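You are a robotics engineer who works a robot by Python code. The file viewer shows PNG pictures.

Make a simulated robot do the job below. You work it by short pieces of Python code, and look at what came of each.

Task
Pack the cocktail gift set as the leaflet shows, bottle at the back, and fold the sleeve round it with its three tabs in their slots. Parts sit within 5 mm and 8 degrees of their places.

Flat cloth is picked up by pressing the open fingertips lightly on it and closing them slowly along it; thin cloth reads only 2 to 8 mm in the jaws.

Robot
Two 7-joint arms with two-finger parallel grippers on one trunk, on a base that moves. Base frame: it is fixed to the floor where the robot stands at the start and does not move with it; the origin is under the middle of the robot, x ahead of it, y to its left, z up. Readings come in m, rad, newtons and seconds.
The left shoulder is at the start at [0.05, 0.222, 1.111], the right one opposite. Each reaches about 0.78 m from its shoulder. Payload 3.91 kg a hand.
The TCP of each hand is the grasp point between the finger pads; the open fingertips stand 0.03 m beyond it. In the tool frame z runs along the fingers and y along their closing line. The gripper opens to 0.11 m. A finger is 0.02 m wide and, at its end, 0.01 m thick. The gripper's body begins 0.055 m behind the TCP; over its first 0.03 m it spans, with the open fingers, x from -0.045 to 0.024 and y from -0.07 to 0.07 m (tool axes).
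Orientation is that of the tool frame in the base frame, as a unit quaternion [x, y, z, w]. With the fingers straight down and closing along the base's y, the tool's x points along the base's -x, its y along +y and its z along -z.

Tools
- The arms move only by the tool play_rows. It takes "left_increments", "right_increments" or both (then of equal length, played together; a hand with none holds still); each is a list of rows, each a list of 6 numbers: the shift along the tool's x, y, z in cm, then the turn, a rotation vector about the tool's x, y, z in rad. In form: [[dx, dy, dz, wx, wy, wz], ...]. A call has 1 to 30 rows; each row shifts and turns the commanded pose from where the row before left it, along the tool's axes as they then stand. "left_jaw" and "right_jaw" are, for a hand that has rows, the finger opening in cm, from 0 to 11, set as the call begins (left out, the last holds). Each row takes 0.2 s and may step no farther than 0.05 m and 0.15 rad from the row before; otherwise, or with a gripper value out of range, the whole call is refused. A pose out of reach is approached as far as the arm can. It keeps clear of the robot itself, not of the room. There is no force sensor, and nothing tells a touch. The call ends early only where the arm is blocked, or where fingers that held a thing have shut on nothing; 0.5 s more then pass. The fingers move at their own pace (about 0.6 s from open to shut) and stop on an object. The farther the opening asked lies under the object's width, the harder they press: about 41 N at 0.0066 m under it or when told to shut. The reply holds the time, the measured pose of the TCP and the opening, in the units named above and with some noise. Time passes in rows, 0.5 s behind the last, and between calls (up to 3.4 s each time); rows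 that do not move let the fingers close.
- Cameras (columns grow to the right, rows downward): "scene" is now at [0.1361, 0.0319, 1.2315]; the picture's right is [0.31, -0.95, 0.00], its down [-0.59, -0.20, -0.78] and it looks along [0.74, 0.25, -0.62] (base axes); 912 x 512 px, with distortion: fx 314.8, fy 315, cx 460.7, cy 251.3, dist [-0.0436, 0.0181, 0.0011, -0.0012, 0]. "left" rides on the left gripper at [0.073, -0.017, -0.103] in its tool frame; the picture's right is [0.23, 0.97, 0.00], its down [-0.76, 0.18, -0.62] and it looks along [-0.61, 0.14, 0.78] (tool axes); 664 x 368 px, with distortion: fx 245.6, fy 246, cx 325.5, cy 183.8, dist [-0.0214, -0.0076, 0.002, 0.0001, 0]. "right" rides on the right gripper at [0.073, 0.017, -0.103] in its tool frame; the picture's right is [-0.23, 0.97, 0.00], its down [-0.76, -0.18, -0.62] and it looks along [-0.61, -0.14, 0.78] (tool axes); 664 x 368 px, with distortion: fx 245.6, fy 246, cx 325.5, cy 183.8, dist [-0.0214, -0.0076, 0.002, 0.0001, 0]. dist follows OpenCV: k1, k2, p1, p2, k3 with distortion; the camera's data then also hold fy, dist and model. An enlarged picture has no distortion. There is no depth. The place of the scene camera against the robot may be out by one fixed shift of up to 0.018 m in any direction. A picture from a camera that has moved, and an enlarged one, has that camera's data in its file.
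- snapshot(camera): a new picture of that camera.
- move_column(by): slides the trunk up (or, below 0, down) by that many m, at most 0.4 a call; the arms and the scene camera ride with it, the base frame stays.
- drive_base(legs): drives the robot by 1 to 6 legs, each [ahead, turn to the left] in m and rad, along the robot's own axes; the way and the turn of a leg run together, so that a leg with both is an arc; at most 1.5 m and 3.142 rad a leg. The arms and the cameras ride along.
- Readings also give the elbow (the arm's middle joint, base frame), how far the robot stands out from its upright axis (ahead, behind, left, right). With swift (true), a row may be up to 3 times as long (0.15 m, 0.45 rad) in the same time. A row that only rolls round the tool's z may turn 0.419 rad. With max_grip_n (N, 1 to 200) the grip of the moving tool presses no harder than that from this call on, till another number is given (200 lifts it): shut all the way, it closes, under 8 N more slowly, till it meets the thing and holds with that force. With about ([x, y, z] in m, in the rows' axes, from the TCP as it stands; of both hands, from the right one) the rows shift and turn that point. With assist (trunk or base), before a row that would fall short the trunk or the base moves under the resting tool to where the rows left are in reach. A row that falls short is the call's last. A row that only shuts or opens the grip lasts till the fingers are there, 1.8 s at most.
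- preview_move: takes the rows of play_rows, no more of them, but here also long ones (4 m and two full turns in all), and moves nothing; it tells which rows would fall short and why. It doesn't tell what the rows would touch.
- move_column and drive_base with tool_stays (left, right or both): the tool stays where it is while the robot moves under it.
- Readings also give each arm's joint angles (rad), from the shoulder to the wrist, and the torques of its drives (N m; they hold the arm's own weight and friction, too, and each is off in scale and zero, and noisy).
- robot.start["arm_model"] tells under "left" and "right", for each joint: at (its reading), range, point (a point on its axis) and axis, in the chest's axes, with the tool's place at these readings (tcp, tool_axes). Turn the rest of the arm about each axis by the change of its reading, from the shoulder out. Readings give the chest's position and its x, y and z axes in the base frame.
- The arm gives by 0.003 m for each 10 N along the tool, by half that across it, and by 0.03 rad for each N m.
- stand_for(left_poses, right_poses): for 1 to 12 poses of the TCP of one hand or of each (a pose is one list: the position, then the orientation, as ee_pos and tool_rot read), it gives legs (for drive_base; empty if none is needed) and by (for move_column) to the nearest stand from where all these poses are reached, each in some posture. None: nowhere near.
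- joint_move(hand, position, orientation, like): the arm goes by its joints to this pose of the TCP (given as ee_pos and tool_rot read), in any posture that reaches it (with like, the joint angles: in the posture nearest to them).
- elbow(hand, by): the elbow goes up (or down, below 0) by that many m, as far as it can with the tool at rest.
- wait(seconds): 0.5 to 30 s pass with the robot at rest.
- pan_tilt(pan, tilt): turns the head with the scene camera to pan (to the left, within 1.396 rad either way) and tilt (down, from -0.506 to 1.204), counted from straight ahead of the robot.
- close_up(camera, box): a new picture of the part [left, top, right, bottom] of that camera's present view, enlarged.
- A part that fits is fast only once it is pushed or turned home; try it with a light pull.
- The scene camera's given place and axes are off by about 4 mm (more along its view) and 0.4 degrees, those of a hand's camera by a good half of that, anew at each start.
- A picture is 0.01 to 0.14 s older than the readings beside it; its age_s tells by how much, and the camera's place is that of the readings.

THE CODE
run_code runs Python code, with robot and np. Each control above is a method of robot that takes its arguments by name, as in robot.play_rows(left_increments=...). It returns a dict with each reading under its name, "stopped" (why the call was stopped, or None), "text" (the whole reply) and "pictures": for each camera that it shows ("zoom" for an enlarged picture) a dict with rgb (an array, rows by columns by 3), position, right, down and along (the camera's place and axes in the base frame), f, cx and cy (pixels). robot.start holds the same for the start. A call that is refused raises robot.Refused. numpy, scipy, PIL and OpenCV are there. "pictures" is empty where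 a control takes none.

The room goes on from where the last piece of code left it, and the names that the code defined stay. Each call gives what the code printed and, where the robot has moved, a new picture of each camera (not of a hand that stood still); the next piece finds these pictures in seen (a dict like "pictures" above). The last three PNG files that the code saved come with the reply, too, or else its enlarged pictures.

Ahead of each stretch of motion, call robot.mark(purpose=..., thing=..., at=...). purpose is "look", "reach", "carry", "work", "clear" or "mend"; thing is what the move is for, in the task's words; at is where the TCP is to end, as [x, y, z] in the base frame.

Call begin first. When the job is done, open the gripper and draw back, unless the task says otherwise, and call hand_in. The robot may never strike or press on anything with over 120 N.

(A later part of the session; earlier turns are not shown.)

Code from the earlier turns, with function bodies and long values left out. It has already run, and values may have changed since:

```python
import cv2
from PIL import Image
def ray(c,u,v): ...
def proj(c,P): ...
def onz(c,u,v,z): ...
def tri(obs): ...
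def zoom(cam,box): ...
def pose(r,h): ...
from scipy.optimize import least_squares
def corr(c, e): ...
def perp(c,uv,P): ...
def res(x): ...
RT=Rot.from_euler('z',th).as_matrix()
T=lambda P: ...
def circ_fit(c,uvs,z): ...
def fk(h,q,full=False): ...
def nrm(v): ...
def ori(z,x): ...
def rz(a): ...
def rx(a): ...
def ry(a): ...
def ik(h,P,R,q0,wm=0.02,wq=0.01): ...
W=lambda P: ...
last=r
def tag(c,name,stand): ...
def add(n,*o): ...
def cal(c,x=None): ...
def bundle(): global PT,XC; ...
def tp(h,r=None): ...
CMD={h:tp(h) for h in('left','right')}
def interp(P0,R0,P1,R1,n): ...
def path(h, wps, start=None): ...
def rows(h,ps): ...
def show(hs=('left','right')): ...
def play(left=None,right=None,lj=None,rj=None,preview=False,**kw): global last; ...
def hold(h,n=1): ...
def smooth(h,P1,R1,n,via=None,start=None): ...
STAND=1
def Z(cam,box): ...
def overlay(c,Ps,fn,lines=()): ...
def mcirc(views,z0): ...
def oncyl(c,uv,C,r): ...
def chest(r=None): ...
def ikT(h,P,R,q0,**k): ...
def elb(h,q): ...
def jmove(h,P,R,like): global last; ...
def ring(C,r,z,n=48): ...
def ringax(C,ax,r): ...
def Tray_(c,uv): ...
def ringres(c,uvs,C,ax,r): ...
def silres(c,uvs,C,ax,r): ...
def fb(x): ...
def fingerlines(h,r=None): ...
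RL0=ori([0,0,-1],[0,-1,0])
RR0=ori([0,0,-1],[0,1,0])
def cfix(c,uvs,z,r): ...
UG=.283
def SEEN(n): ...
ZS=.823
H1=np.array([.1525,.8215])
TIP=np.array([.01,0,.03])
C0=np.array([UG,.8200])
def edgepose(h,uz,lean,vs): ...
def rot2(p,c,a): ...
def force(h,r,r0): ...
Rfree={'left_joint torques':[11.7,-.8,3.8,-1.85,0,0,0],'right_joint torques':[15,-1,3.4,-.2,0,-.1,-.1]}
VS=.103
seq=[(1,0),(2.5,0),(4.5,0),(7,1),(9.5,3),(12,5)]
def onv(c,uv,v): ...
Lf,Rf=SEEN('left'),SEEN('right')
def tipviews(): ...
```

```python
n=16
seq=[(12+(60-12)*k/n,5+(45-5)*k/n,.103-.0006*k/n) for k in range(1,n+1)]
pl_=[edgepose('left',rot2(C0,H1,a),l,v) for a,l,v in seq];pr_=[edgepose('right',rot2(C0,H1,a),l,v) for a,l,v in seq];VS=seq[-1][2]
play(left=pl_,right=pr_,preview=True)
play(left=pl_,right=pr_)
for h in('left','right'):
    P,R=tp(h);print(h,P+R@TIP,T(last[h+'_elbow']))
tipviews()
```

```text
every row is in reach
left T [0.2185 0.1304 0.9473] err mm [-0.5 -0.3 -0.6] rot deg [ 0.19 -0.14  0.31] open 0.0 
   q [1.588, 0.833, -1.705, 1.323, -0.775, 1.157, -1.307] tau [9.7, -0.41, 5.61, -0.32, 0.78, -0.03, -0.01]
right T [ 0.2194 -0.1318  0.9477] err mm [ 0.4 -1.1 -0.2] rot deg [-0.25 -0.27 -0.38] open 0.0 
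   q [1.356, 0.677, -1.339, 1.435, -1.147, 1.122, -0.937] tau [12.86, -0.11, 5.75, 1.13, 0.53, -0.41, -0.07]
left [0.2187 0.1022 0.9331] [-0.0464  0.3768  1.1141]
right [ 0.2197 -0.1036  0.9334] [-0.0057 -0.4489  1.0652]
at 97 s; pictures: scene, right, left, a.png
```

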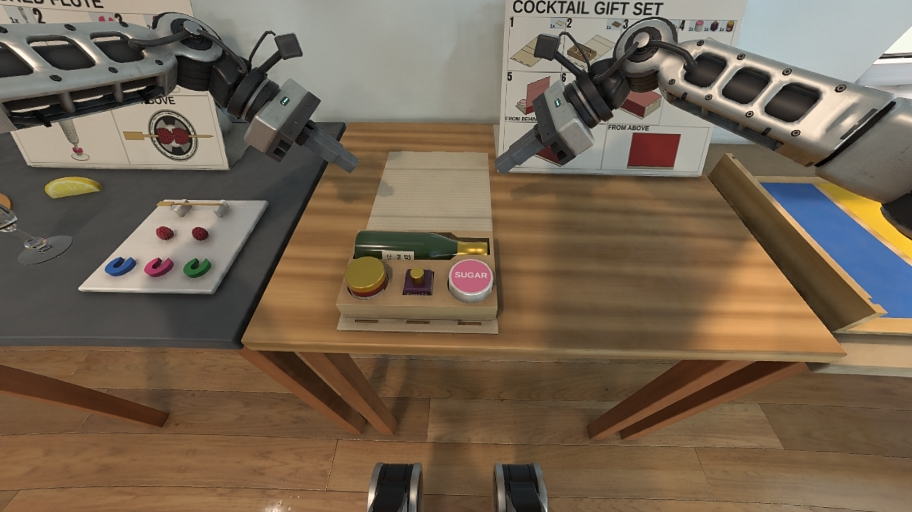

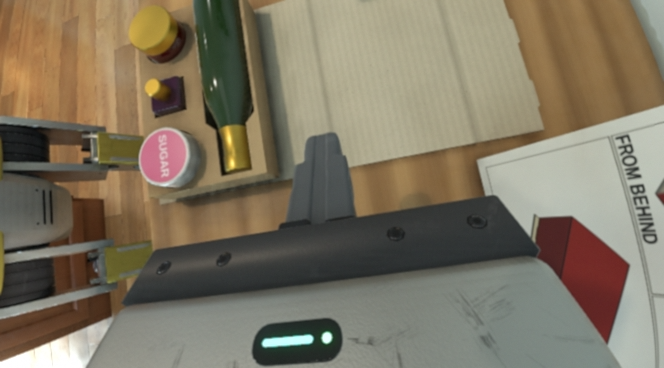

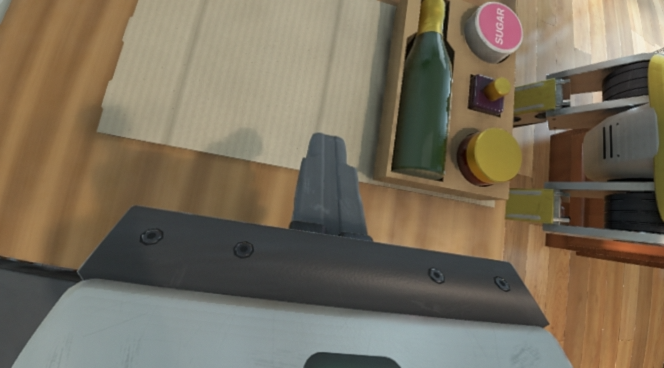

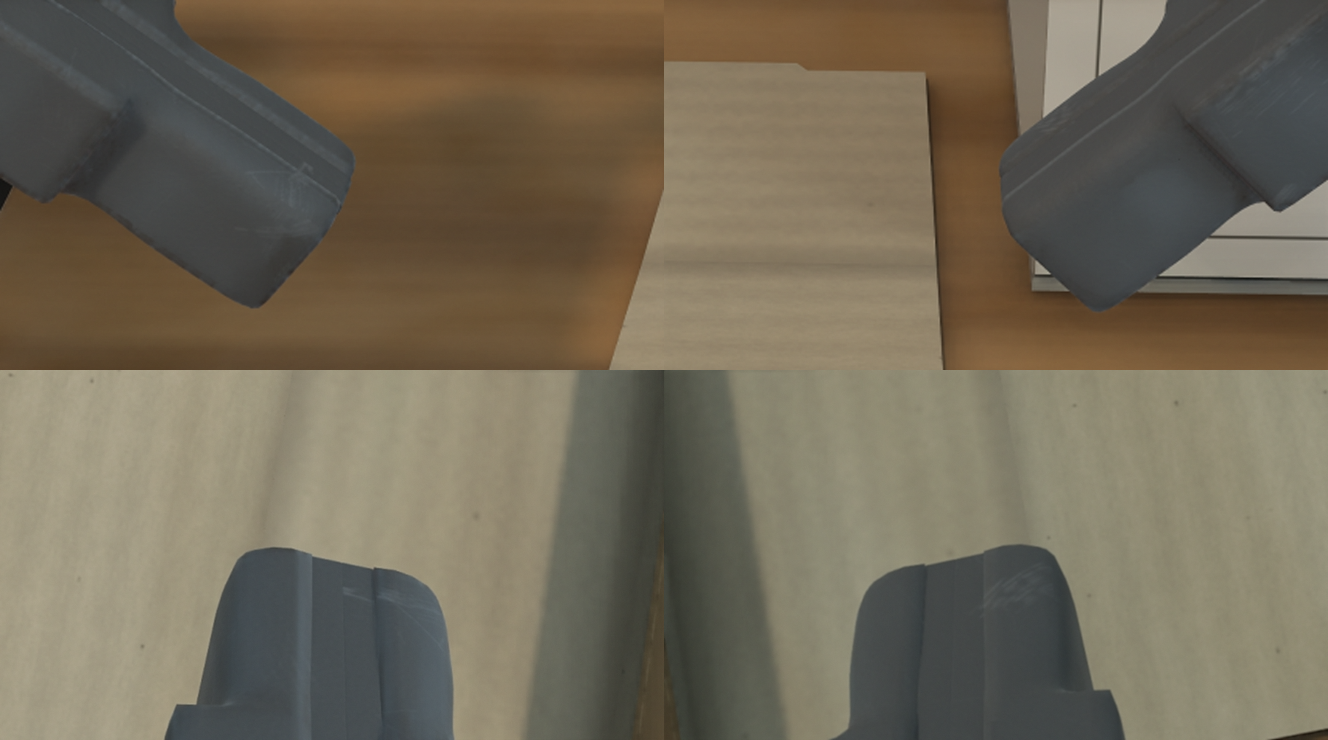

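```python
Lf,Rf=SEEN('left'),SEEN('right')
print([T(onz(cal(Lf),*uv,ZS))[:2] for uv in [(97,131),(290,167)]],[T(onz(cal(Rf),*uv,ZS))[:2] for uv in [(542,129),(360,165)]])
sh=Z('scene',[320,145,530,340])
OPN=.075
def fpt(h,far,up=0.,w=None):
    w=OPN if w is None else w
    sy=(RL0 if h=='left' else RR0)[0,1]   # tool y along +u ?
    return np.array([.01,sy*(w/2 if far else -(w/2+.005)),.03-up])
def cpose(h,uz,vs,lean,yaw,pt):
    # yaw>0: far finger outward
    s=1 if h=='left' else -1;R=rz(s*yaw)@rx(-s*lean)@(RL0 if h=='left' else RR0)
    return np.array([uz[0],s*vs,uz[1]])-R@pt,R
N0=np.array([.2425,.82])
for h in('left','right'): print(cpose(h,N0,.113,0,3.5,fpt(h,False)))
```

```text
[array([0.4224, 0.1054]), array([0.2383, 0.105 ])] [array([ 0.4166, -0.1063]), array([ 0.239 , -0.1068])]
(array([0.2843, 0.1256, 0.85  ]), array([[ 0.061 , -0.9981,  0.    ],
       [-0.9981, -0.061 ,  0.    ],
       [ 0.    ,  0.    , -1.    ]]))
(array([ 0.2843, -0.1256,  0.85  ]), array([[ 0.061 ,  0.9981,  0.    ],
       [ 0.9981, -0.061 ,  0.    ],
       [ 0.    ,  0.    , -1.    ]]))
at 97 s; pictures: 175_zoom.png
```

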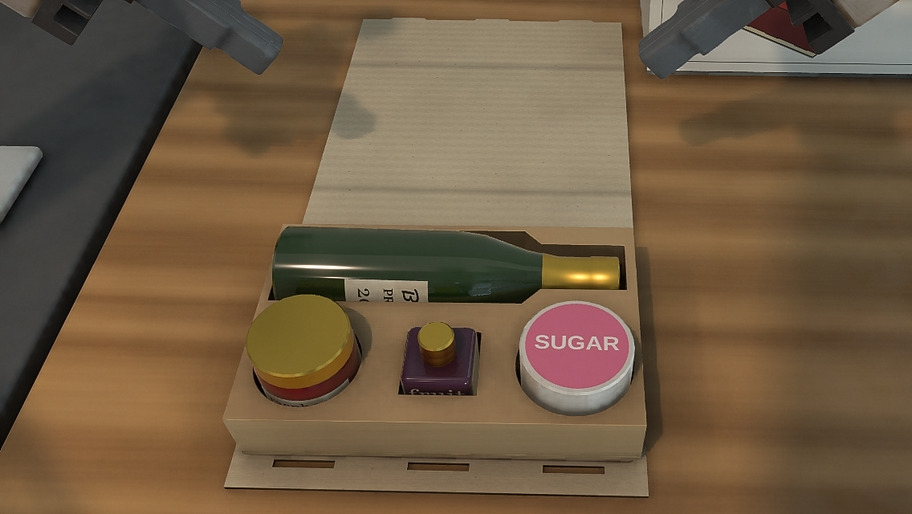

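```python
robot.mark(purpose='mend',thing='sleeve',at=list(W([.284,-.118,.85])))
YB=2.5;ps={}
for h in('left','right'):
    P,R=cpose(h,N0+[0,.006],.1135,0,YB,fpt(h,False));s=1 if h=='left' else -1
    p=smooth(h,P,R,11,via=[P+[0,s*.003,.04]])
    ps[h]=p+path(h,[(*cpose(h,N0-[0,.0008],.1125,0,YB,fpt(h,False)),.003)],start=p[-1])
play(**ps,lj=7.5,rj=7.5)
def tipviews():
    ims=[];c_=cal(tag(dict(robot.snapshot(camera='scene')['pictures']['scene']),'scene',STAND))
    for h in('left','right'):
        P,R=tp(h);u,v=proj(c_,W(P+R@TIP))
        ims.append(cv2.resize(Z('scene',[u-54,max(0,v-34),u+54,max(0,v-34)+60])['rgb'],(664,370)))
    c=Z('left',[220,85,440,207]);d=Z('right',[220,85,440,207])
    Image.fromarray(np.vstack([np.hstack(ims),np.hstack([c['rgb'],d['rgb']])])).save('a.png')
tipviews()
```

```text
left T [0.2854 0.1243 0.849 ] err mm [ 0.9 -0.1 -0.2] rot deg [-0.16  0.02 -0.27] open 0.0752 
   q [1.639, 0.288, -2.07, 0.869, -1.194, 1.255, -1.047] tau [11.41, -0.53, 3.39, -1.5, -0.07, -0.04, 0.1]
right T [ 0.285  -0.1258  0.8495] err mm [ 0.5 -1.5  0.3] rot deg [ 0.22 -0.12  0.05] open 0.0744 
   q [1.487, 0.106, -1.703, 0.749, -1.522, 1.408, -0.864] tau [13.92, -1.17, 3.12, -0.43, 0.05, -0.01, -0.09]
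at 100 s; pictures: scene, right, left, a.png
```

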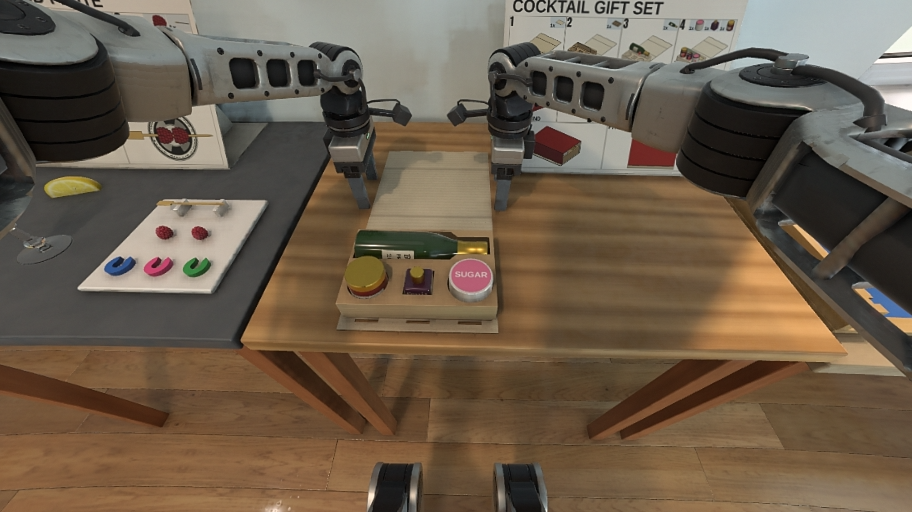

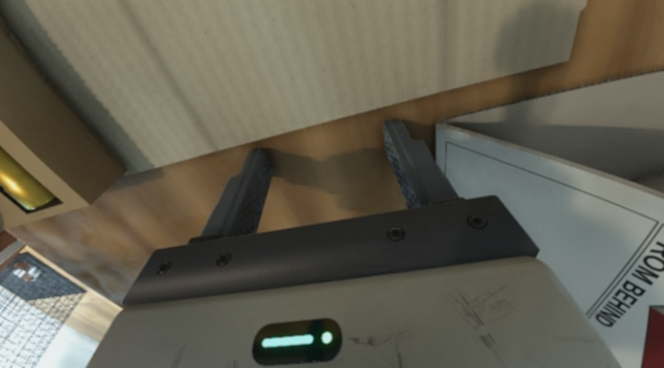

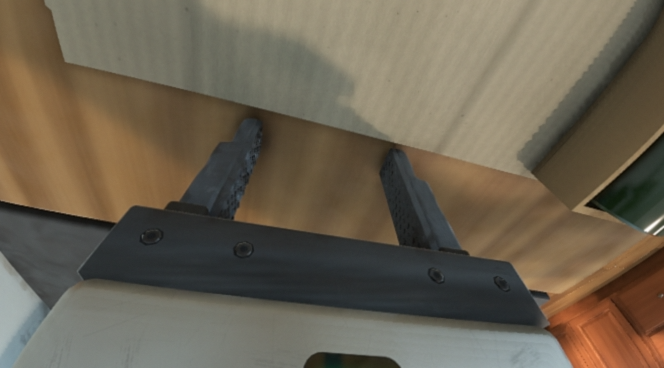

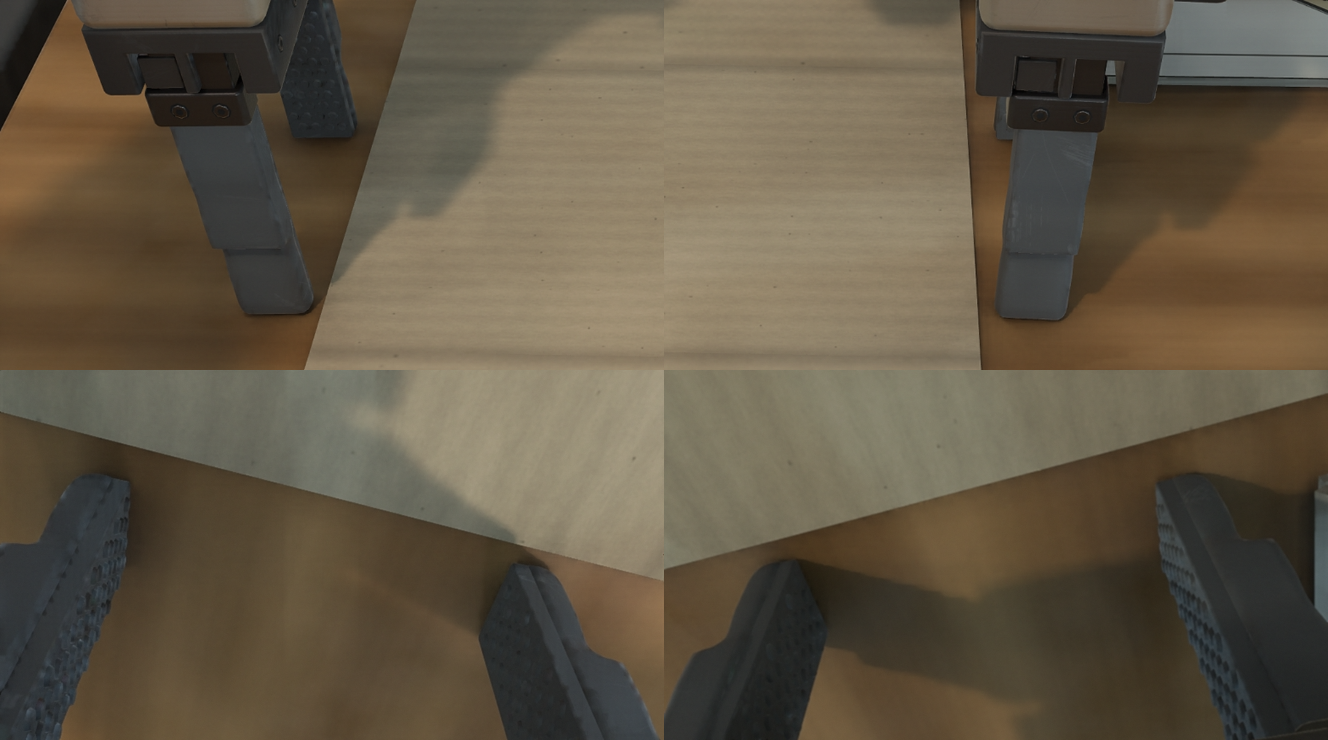

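```python
VS=.1018;VC=-.0003
def both(seq,pt):
    o={}
    for h in('left','right'):
        o[h]=[]
        for uz,vs,l,y in seq:
            P,R=cpose(h,uz,vs,l,y,pt(h));o[h].append((P+[0,VC,0],R))
    return o
near=lambda h:fpt(h,False)
play(**both([(N0-[0,.0024],v,0,YB) for v in np.linspace(.111,VS,6)],near))
print(force('left',last,Rfree),force('right',last,Rfree))
for h in('left','right'):
    P,R=tp(h);print(h,P+R@near(h),P+R@fpt(h,True))
tipviews()
```

```text
left T [0.2849 0.1179 0.8499] err mm [0.4 4.6 2.3] rot deg [ 0.73 -0.02 -0.43] open 0.0752 
   q [1.634, 0.264, -2.07, 0.85, -1.201, 1.265, -1.042] tau [9.03, -5.01, 4.93, 1.28, 2.0, -1.01, 0.49]
right T [ 0.2841 -0.1189  0.851 ] err mm [-0.5 -4.9  3.4] rot deg [-0.48  0.09 -0.27] open 0.0741 
   q [1.484, 0.068, -1.707, 0.703, -1.525, 1.421, -0.866] tau [13.02, -6.0, 4.05, 1.63, 1.5, -1.02, 0.2]
[-0.3863 -9.8265 -6.0017] [-0.7901  7.8098 -4.1051]
left [0.2428 0.1068 0.8197] [0.3228 0.1097 0.8198]
right [ 0.242  -0.1071  0.821 ] [ 0.3219 -0.1109  0.8209]
at 101 s; pictures: scene, right, left, a.png
```

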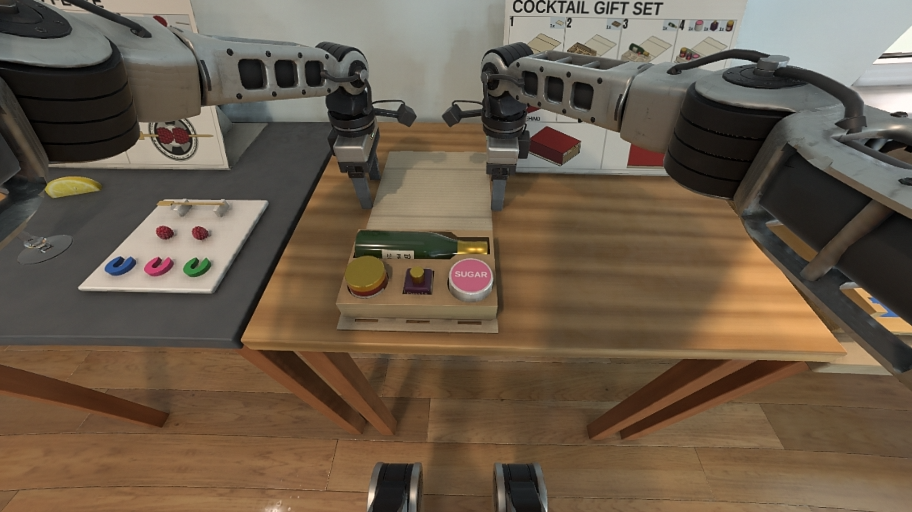

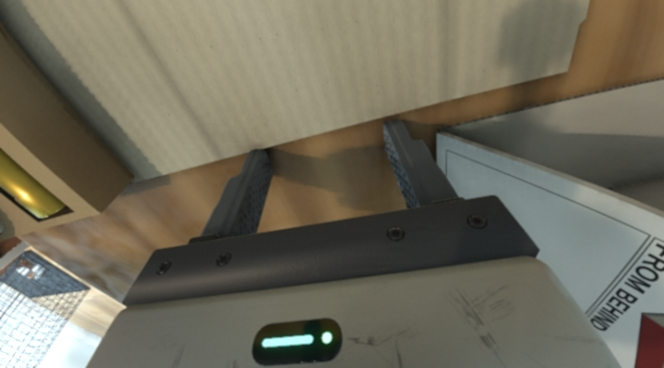

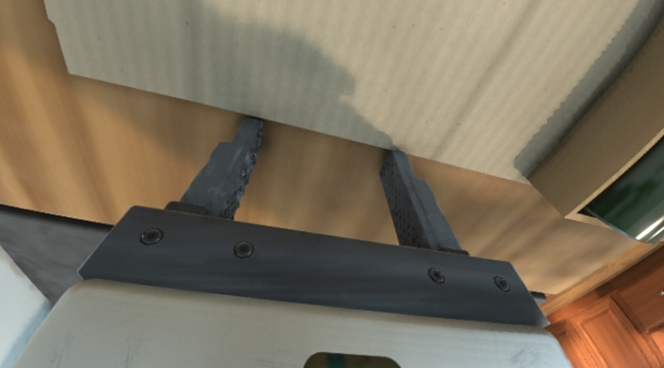

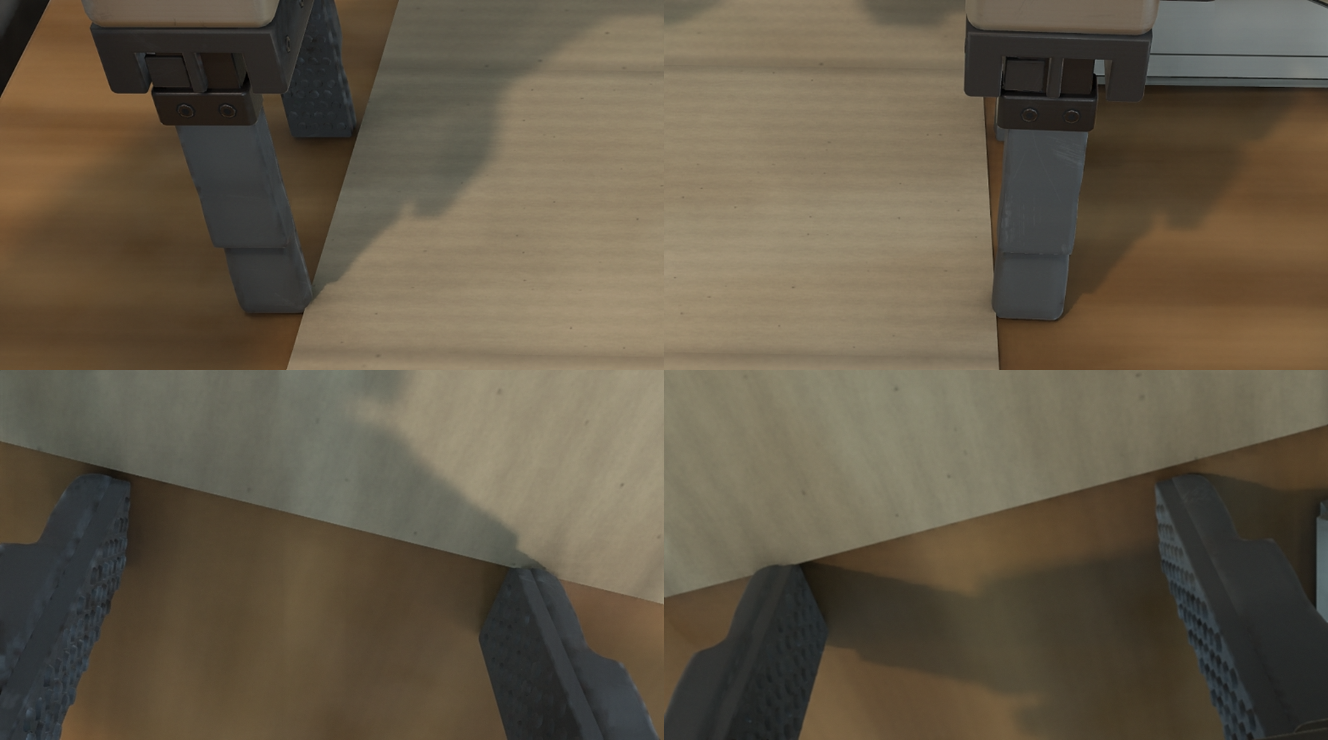

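```python
robot.mark(purpose='work',thing='sleeve',at=list(W([.1525,-.12,.98])))
seq=[(rot2(N0+[.0006*min(1,a/6),0],H1,a),VS,0,YB) for a in (.5,2.5,5,8,11,14)]
play(**both(seq,near));N1=seq[-1][0]
print(force('left',last,Rfree),force('right',last,Rfree))
for h in('left','right'):
    P,R=tp(h);print(h,P+R@near(h),P+R@fpt(h,True))
tipviews()
```

```text
left T [0.2842 0.1191 0.87  ] err mm [ 1.4  5.8 -2. ] rot deg [ 0.82  0.05 -0.69] open 0.0753 
   q [1.677, 0.281, -2.063, 0.892, -1.199, 1.295, -1.026] tau [13.3, -3.46, 6.3, -0.3, 1.83, -0.69, 0.5]
right T [ 0.2817 -0.1187  0.87  ] err mm [-1.1 -4.8 -2. ] rot deg [-0.89  0.08  0.05] open 0.0745 
   q [1.522, 0.091, -1.7, 0.756, -1.518, 1.454, -0.841] tau [16.51, -5.37, 5.78, 1.38, 1.46, -1.28, 0.18]
[-1.3039 -8.2272  2.9452] [0.0792 8.3461 2.4563]
left [0.2421 0.1082 0.8399] [0.322  0.1107 0.8398]
right [ 0.2396 -0.1074  0.8399] [ 0.3195 -0.1108  0.8398]
at 103 s; pictures: scene, right, left, a.png
```

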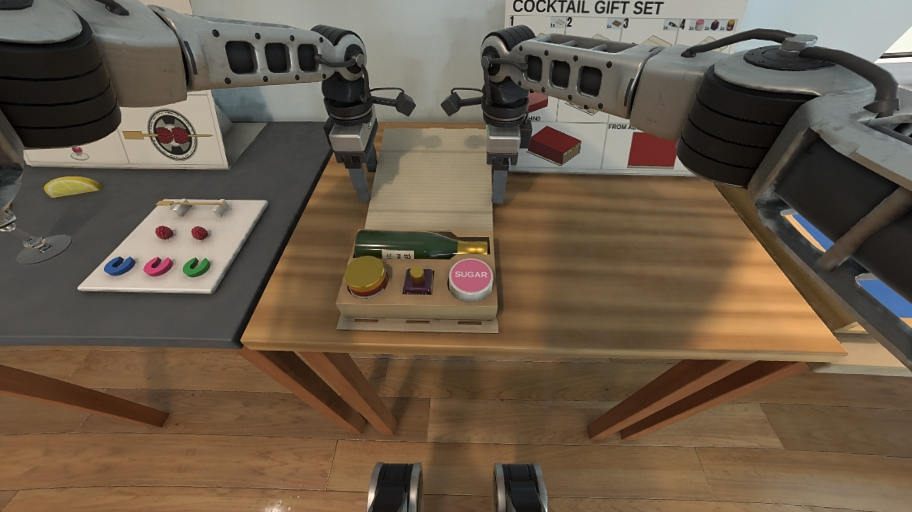

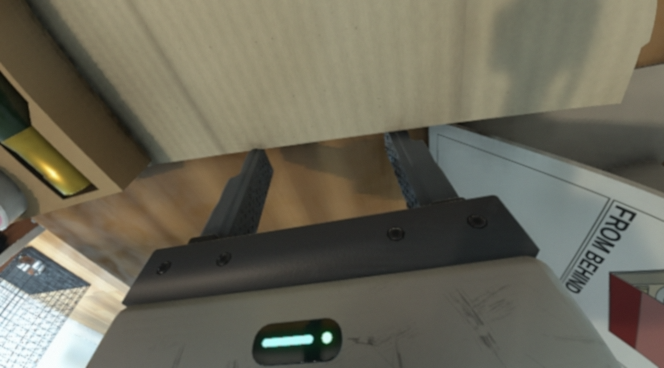

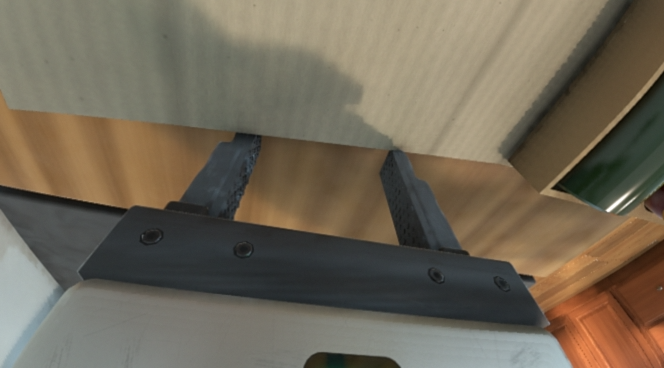

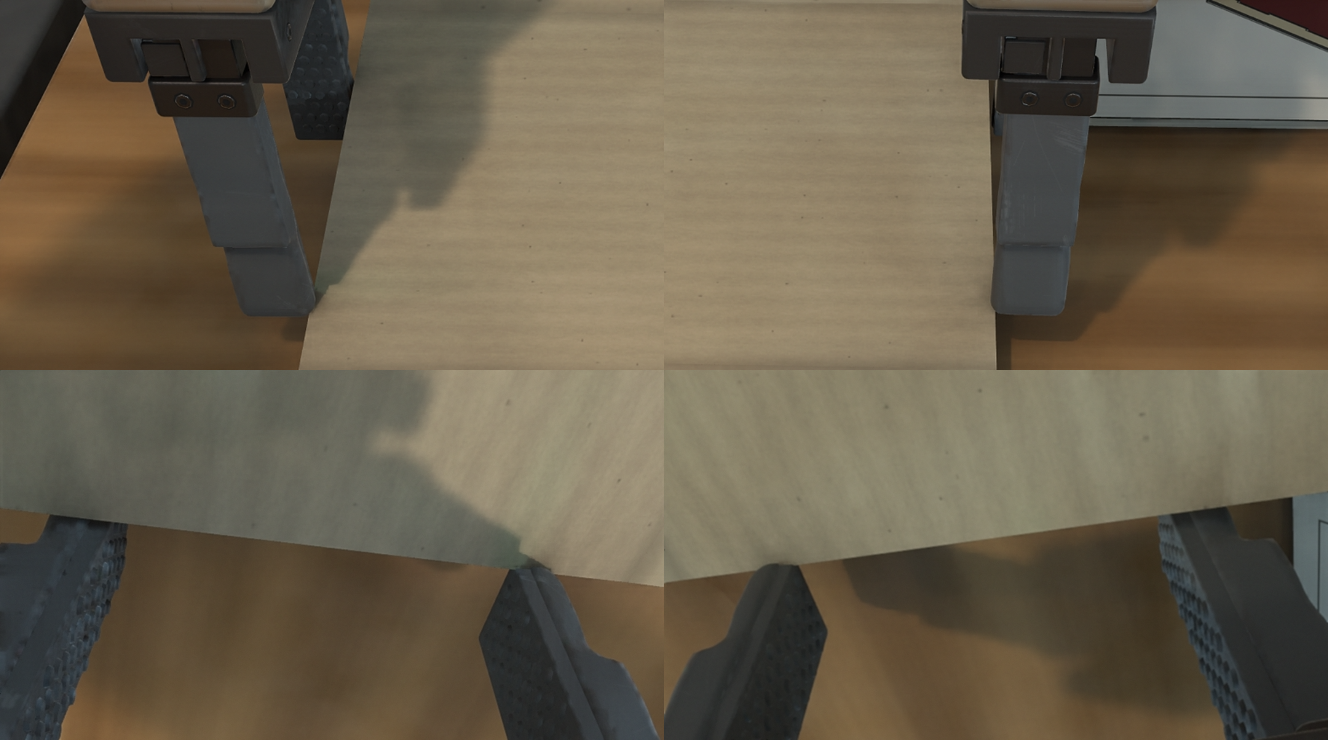

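```python
Lf,Rf=SEEN('left'),SEEN('right')
print('L',[onv(Lf,uv,.108) for uv in [(8,108),(260,134),(395,150)]],'R',[onv(Rf,uv,-.1072) for uv in [(620,102),(385,133),(262,149)]])
far=lambda h:fpt(h,True,.02)
a=both([(N1,VS,0,y) for y in (1.5,.5,0)],near)
F1=N1+[.08,.02]
seq=[(F1,VS,0,y) for y in (-1,-2,-3)]+[(rot2(F1,H1,d),VS,l,-3) for d,l in [(2,1),(5,4),(8,8),(11,12),(14,16),(17,20),(20,25)]]
b=both(seq,far)
play(left=a['left']+b['left'],right=a['right']+b['right'])
for h in('left','right'):
    P,R=tp(h);print(h,P+R@near(h),P+R@far(h))
tipviews()
```

```text
L [array([0.4162, 0.8791]), array([0.3198, 0.8575]), array([0.243 , 0.8401])] R [array([0.4119, 0.8805]), array([0.3174, 0.8614]), array([0.245 , 0.8444])]
left T [0.2602 0.1214 0.9194] err mm [ 0.1  4.7 -2.5] rot deg [0.46 0.1  0.72] open 0.0754 
   q [1.688, 0.562, -1.876, 1.08, -0.956, 1.246, -1.244] tau [10.56, -3.83, 6.33, 2.05, 1.95, -0.18, -0.34]
right T [ 0.2603 -0.1231  0.9207] err mm [ 0.2 -5.7 -1.2] rot deg [-0.43  0.17 -1.34] open 0.0744 
   q [1.489, 0.412, -1.478, 1.11, -1.325, 1.325, -0.927] tau [14.72, -4.8, 6.78, 3.23, 1.6, -1.13, -0.31]
left [0.2168 0.1016 0.8964] [0.2971 0.1067 0.9144]
right [ 0.2171 -0.1027  0.8977] [ 0.2973 -0.1087  0.9156]
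at 106 s; pictures: scene, right, left, a.png
```

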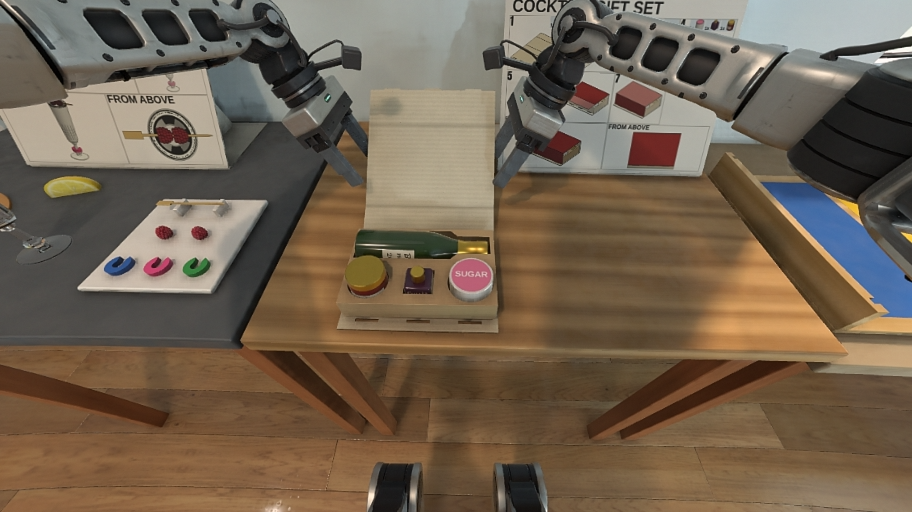

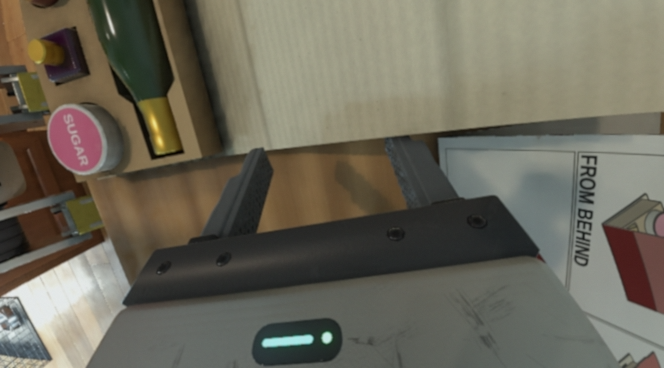

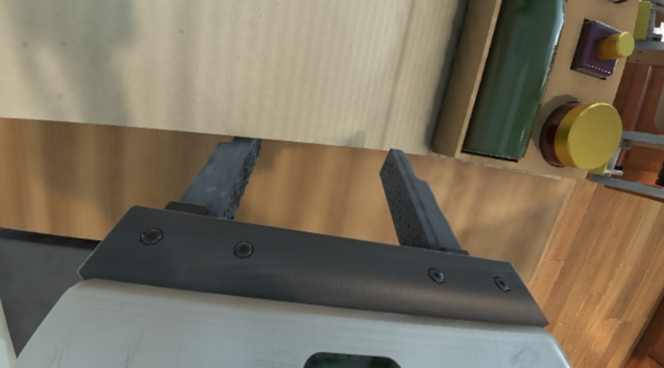

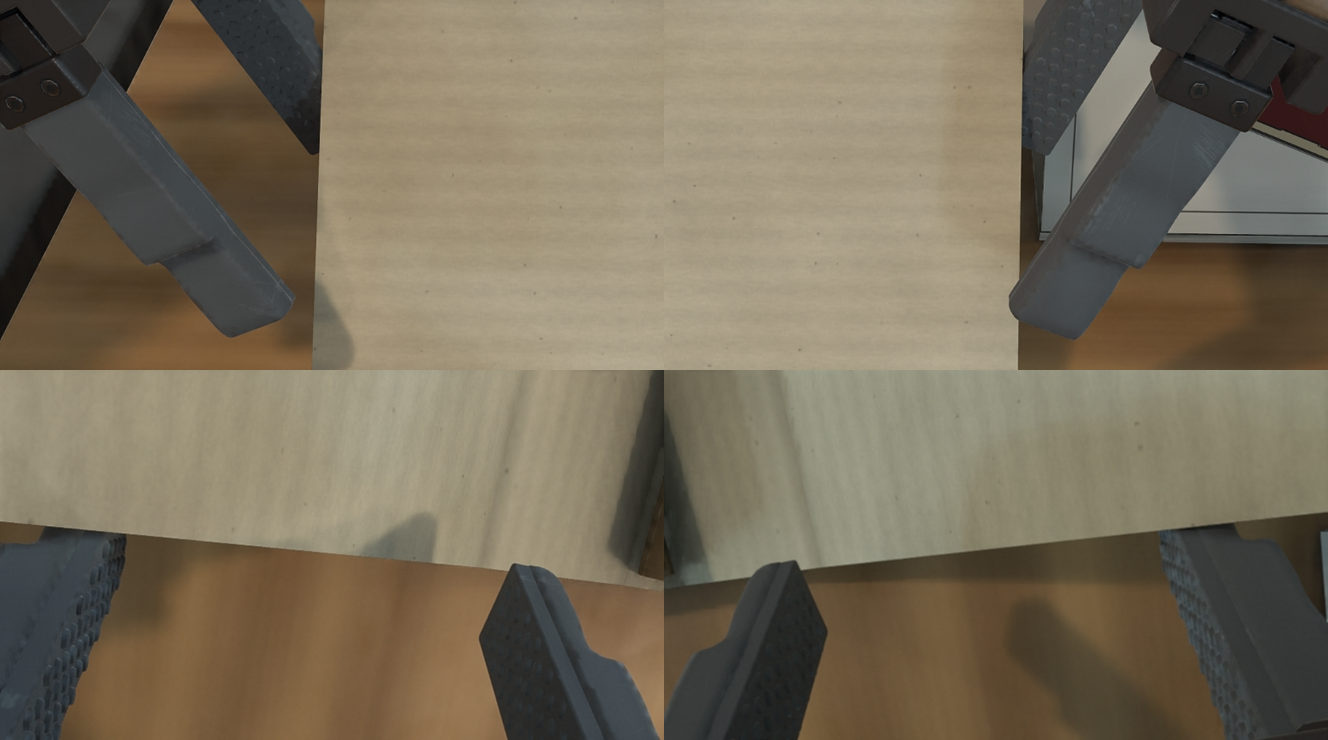

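```python
n=12
seq=[(rot2(F1,H1,20+22*k/n),VS+(.1072-VS)*min(1,max(0,(k-2)/6)),25+47*k/n,-3*(1-k/n)) for k in range(1,n+1)]
b=both(seq,far);play(**b,preview=True)
play(**b)
for h in('left','right'):
    P,R=tp(h);print(h,P+R@near(h),P+R@far(h),T(last[h+'_elbow']))
sh=Z('scene',[300,20,560,260])
```

```text
every row is in reach
left T [0.2127 0.1205 0.9567] err mm [-0.2  1.  -1. ] rot deg [0.1  0.23 0.19] open 0.0754 
   q [1.319, 0.871, -1.482, 1.251, -0.403, 1.18, -1.6] tau [10.13, 1.09, 5.67, 1.56, 1.07, 0.14, 0.11]
right T [ 0.2144 -0.1224  0.9569] err mm [ 1.4 -2.3 -0.8] rot deg [ 0.34 -0.11 -0.48] open 0.0744 
   q [1.061, 0.702, -1.086, 1.41, -0.817, 1.002, -1.279] tau [13.19, 0.6, 5.02, 2.14, 0.67, -0.26, -0.1]
left [0.1703 0.0888 0.9571] [0.2503 0.108  0.9629] [-0.0602  0.3835  1.0613]
right [ 0.1722 -0.0904  0.9572] [ 0.252  -0.1101  0.9635] [-0.0324 -0.4549  1.0029]
at 109 s; pictures: scene, right, left, 206_zoom.png
```

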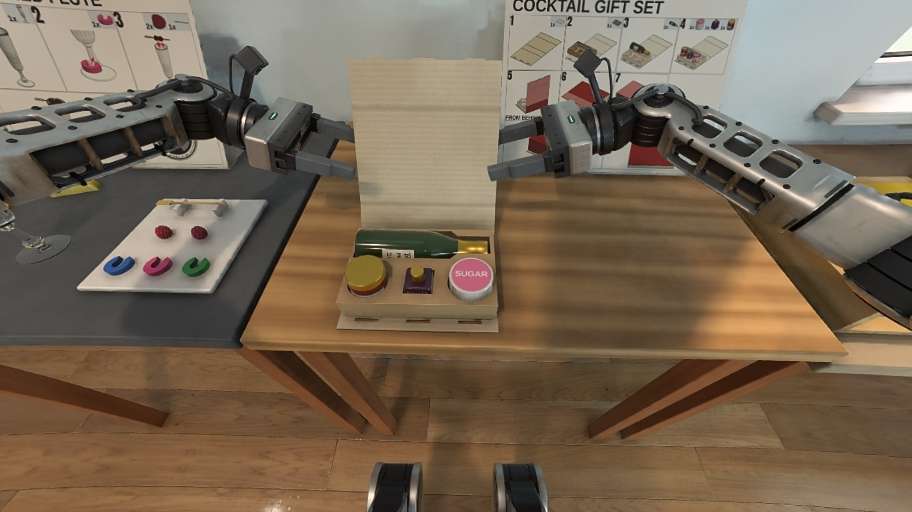

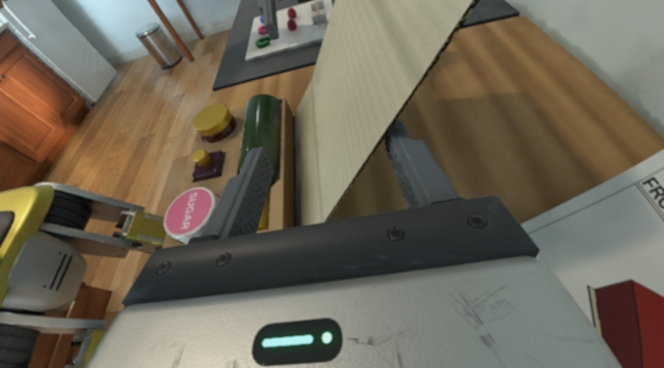

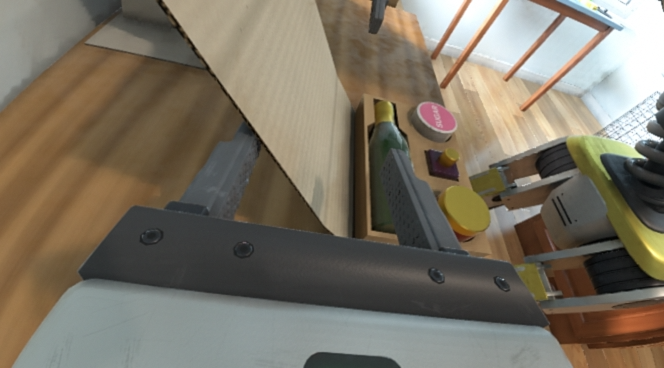

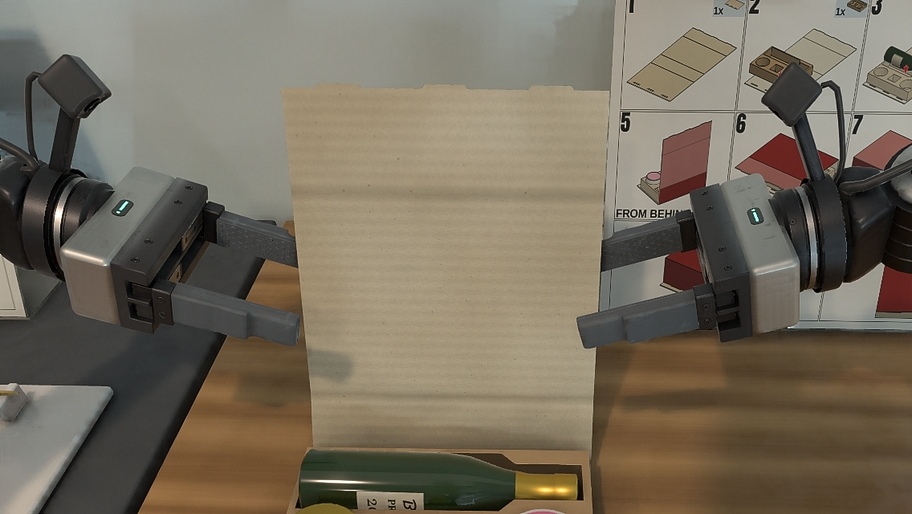

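```python
def crease(c,uvL,uvR,w=.2146):
    o,d1=Tray_(c,uvL);_,d2=Tray_(c,uvR)
    e1=d1/np.hypot(d1[0],d1[2]);e2=d2/np.hypot(d2[0],d2[2]);t=w/(e1[1]-e2[1]);return (o+t*(e1+e2)/2)
for n_,a,b in(('h2',(310,395),(594,398)),('h3',(292,193),(604,197)),('end',(281,87),(609,91))): print(n_,crease(sh,a,b))
LEN=[.064,.140,.062]
def chain(ang,H=None):
    p=np.array(H1 if H is None else H,float);o=[p]
    for a,l in zip(np.radians(ang),LEN): p=p+l*np.array([np.cos(a),np.sin(a)]);o.append(p)
    return o
def fitchain(obs,a0):
    # obs: (cam,uv,index,v)
    def f(a):
        ch=chain(a);r=[]
        for c,uv,i,v in obs:
            o,d=Tray_(c,uv);r+=list(np.cross(np.array([ch[i][0],v,ch[i][1]])-o,d))
        return np.array(r)
    s=least_squares(f,a0);print('angles',s.x.round(1),'rms mm',(np.sqrt(np.mean(s.fun**2))*1000).round(2),np.array(chain(s.x)).round(4).tolist());return s.x
Lf,Rf=SEEN('left'),SEEN('right');w=.1073
fitchain([(sh,(310,395),1,w),(sh,(594,398),1,-w),(sh,(292,193),2,w),(sh,(604,197),2,-w),(sh,(281,87),3,w),(sh,(609,91),3,-w),(Lf,(324,226),1,w),(Rf,(326,216),1,-w)],[55,55,55])
```

```text
h2 [ 0.1914 -0.0009  0.8744]
h3 [ 0.2644 -0.0015  0.9926]
end [ 0.296  -0.0015  1.0473]
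angles [49.2 60.2 62.3] rms mm 1.77 [[0.1525, 0.8215], [0.1943, 0.8699], [0.2639, 0.9914], [0.2927, 1.0463]]
at 109 s; pictures: none, as the robot has not moved
```

```python
LEANF=83;SG=.0152;OVL=.015
Rfin=rx(-LEANF)@RL0
GP=np.array([0,0,.03-OVL/2])   # tool point at middle of the overlap
def flappose(h3,ang,dv=0.):
    R=ry(-(ang-270))@Rfin;a=np.radians(ang);g=np.array(h3)+SG*np.array([np.cos(a),np.sin(a)])
    return np.array([g[0],.1068-OVL/2+dv,g[1]])-R@GP,R
print(flappose([.155,1.0255],90));print(flappose([.0135,.8855],270))
q=np.array(last['left_joint angles'])
P0,R0=CMD['left']
for k in range(1,7):
    P,R=flappose([.155,1.0255],270-30*k,.05);q,e1,e2,m=ikT('left',P,R,q);print('roll',q.round(2),round(e1,4),round(m,2),elb('left',q))
for a2,a3 in [(90,90),(110,110),(130,130),(150,150),(166,166),(168,195),(170,220),(174,250),(176,270),(180,270)]:
    P,R=flappose(chain([90,a2,a3])[2],a3);q,e1,e2,m=ikT('left',P,R,q)
    low=min((P+R@[x,y,z])[2] for x,y in[(.024,.072),(.024,-.072),(-.024,.072),(-.024,-.072),(-.045,.02),(-.045,-.02),(.095,0)] for z in(-.055,-.11))
    print(a2,a3,P,q.round(2),round(e1,4),round(m,2),elb('left',q),round(low,3))
```

```text
(array([0.155 , 0.1216, 1.038 ]), array([[ 0.    ,  1.    , -0.    ],
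       [-0.1219,  0.    , -0.9925],
       [-0.9925,  0.    ,  0.1219]]))
(array([0.0135, 0.1216, 0.873 ]), array([[ 0.    , -1.    ,  0.    ],
       [-0.1219,  0.    , -0.9925],
       [ 0.9925,  0.    , -0.1219]]))
roll [ 1.27  1.11 -1.39  1.43 -0.2   1.33 -1.13] 0.0 0.68 [-0.119  0.425  1.069]
roll [ 1.26  1.09 -1.39  1.41 -0.16  1.38 -0.63] 0.0 0.62 [-0.1154  0.4226  1.0665]
roll [ 1.24  1.09 -1.38  1.4  -0.11  1.41 -0.12] 0.0 0.6 [-0.114   0.4213  1.0634]
roll [ 1.22  1.09 -1.36  1.4  -0.06  1.4   0.38] 0.0 0.6 [-0.1151  0.4213  1.0602]
roll [ 1.2   1.09 -1.35  1.41 -0.01  1.36  0.88] 0.0 0.65 [-0.1184  0.4227  1.058 ]
roll [ 1.19  1.11 -1.35  1.44  0.02  1.3   1.39] 0.0 0.71 [-0.1229  0.4252  1.0584]
90 90 [0.1525 0.1216 1.038 ] [ 1.14  1.06 -1.29  1.55 -0.02  1.14  1.4 ] 0.0 0.87 [-0.1134  0.4177  1.0481] 0.93
110 110 [0.1004 0.1216 1.0288] [ 0.99  1.18 -1.19  1.74 -0.05  1.12  1.03] 0.0 0.77 [-0.1496  0.4345  1.045 ] 0.928
130 130 [0.0545 0.1216 1.0023] [ 0.83  1.27 -1.12  1.87 -0.08  1.12  0.61] 0.0 0.64 [-0.1791  0.4444  1.0445] 0.92
150 150 [0.0205 0.1216 0.9617] [ 0.67  1.3  -1.09  1.92 -0.13  1.13  0.16] 0.0 0.59 [-0.1968  0.4478  1.0402] 0.881
166 166 [0.0046 0.1216 0.9224] [ 0.55  1.28 -1.07  1.9  -0.2   1.13 -0.18] 0.0 0.62 [-0.2022  0.4458  1.0285] 0.844
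168 195 [0.0035 0.1216 0.9114] [ 0.49  1.27 -0.99  1.9  -0.29  1.11 -0.64] 0.0 0.61 [-0.2059  0.4452  1.0243] 0.837
170 220 [0.0051 0.1216 0.9018] [ 0.42  1.27 -0.93  1.91 -0.35  1.08 -1.04] 0.0 0.6 [-0.2103  0.445   1.021 ] 0.836
174 250 [0.009  0.1216 0.8884] [ 0.31  1.25 -0.82  1.91 -0.41  1.02 -1.54] 0.0 0.6 [-0.2179  0.4434  1.0127] 0.846
176 270 [0.0128 0.1216 0.8828] [ 0.19  1.22 -0.69  1.92 -0.46  1.   -1.85] 0.0 0.6 [-0.2266  0.4404  1.0015] 0.845
180 270 [0.0125 0.1216 0.873 ] [ 0.15  1.19 -0.65  1.89 -0.49  1.02 -1.85] 0.0 0.62 [-0.2291  0.4365  0.9915] 0.835
at 109 s; pictures: none, as the robot has not moved
```

```python
robot.mark(purpose='work',thing='sleeve',at=list(W([.155,-.115,.98])))
def rpose(d,vs,lean):
    P,R=cpose('right',rot2(F1,H1,d),vs,lean,0,far('right'));return P+[0,VC,0],R
P0,R0=CMD['left']
pl_=[(P0+np.array(d),R0) for d in ([.002,.002,-.002],[.003,.012,-.002],[.002,.03,.002],[0,.05,.008])]
pr_=[rpose(42+.5*k,.1072-.0015*k,72+k) for k in range(1,5)]
play(left=pl_,right=pr_)
Pe,Re=flappose([.155,1.0255],90,.045)
n=26;pl_=[];pr_=[];P0,R0=CMD['left']
for k in range(1,n+1):
    t=k/n;s=.65*t+.35*(3*t*t-2*t**3)
    pl_.append((P0+(Pe-P0)*s,ry(180*s)@rx(-(72+(LEANF-72)*s))@RL0));pr_.append(rpose(44+(62.8-44)*s,.1012,76+4*s))
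print(np.abs(pl_[-1][1]-Re).max(),pr_[-1][0])
play(left=pl_,right=pr_,preview=True)
```

```text
left T [0.2129 0.1691 0.9642] err mm [-0.1 -0.4 -1.5] rot deg [0.21 0.19 0.3 ] open 0.0753 
   q [1.351, 0.916, -1.501, 1.152, -0.372, 1.318, -1.644] tau [9.63, 0.65, 5.33, 0.96, 1.05, 0.1, 0.07]
right T [ 0.2082 -0.1138  0.9603] err mm [ 0.2 -0.2  0.1] rot deg [ 0.15 -0.03 -0.27] open 0.0745 
   q [1.018, 0.696, -1.051, 1.431, -0.777, 0.983, -1.314] tau [11.73, 0.24, 5.08, 3.5, 0.81, -0.12, -0.05]
0.0 [ 0.1559 -0.1131  0.9815]
every row is in reach
at 111 s; pictures: scene, right, left
```

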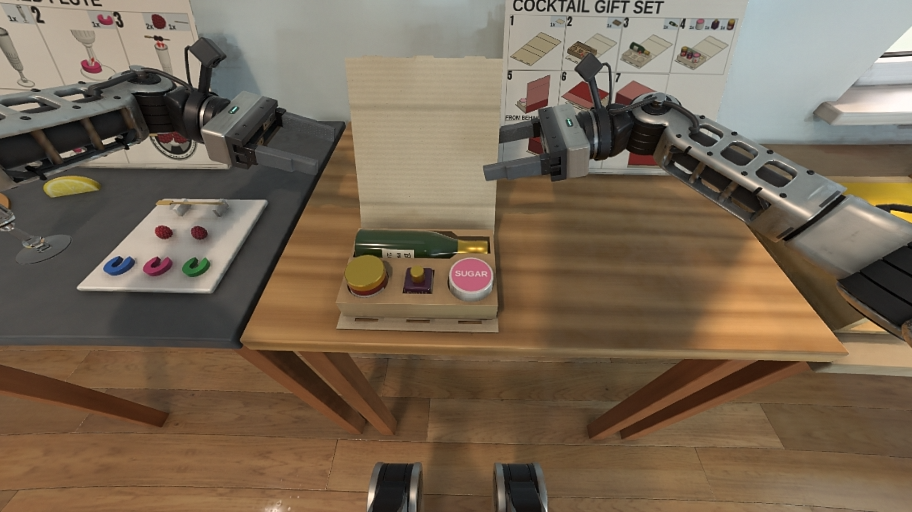

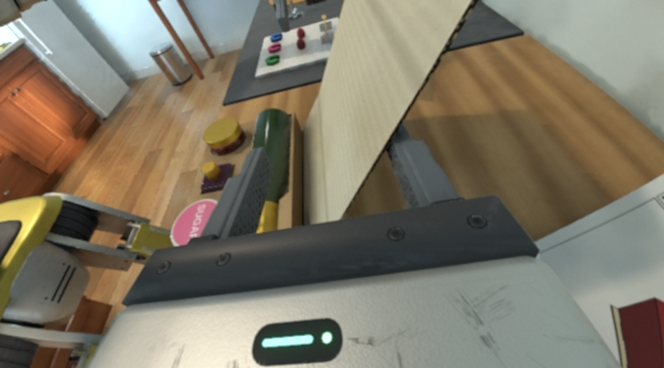

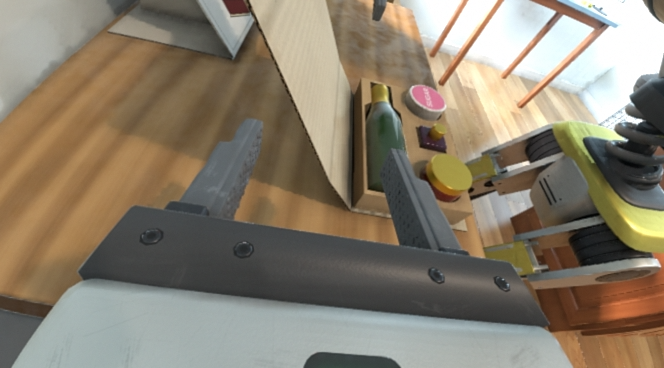

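```python
play(left=pl_,right=pr_,lj=3.0)
sh=Z('scene',[270,0,590,260])
```

```text
left T [0.1549 0.1663 1.0384] err mm [-0.1 -0.3  0.4] rot deg [-0.07  0.09  0.06] open 0.0296 
   q [1.628, 1.089, -1.977, 1.45, 0.305, 1.312, 1.173] tau [8.66, -0.74, 5.47, -0.22, 0.97, 0.33, 0.0]
right T [ 0.1549 -0.1142  0.9797] err mm [-1.1 -1.1 -1.8] rot deg [ 0.   -0.04 -0.12] open 0.0745 
   q [0.925, 0.822, -1.005, 1.702, -0.744, 0.862, -1.269] tau [10.14, 2.13, 5.7, 3.04, 0.65, -0.32, -0.02]
at 116 s; pictures: scene, right, left, 212_zoom.png
```

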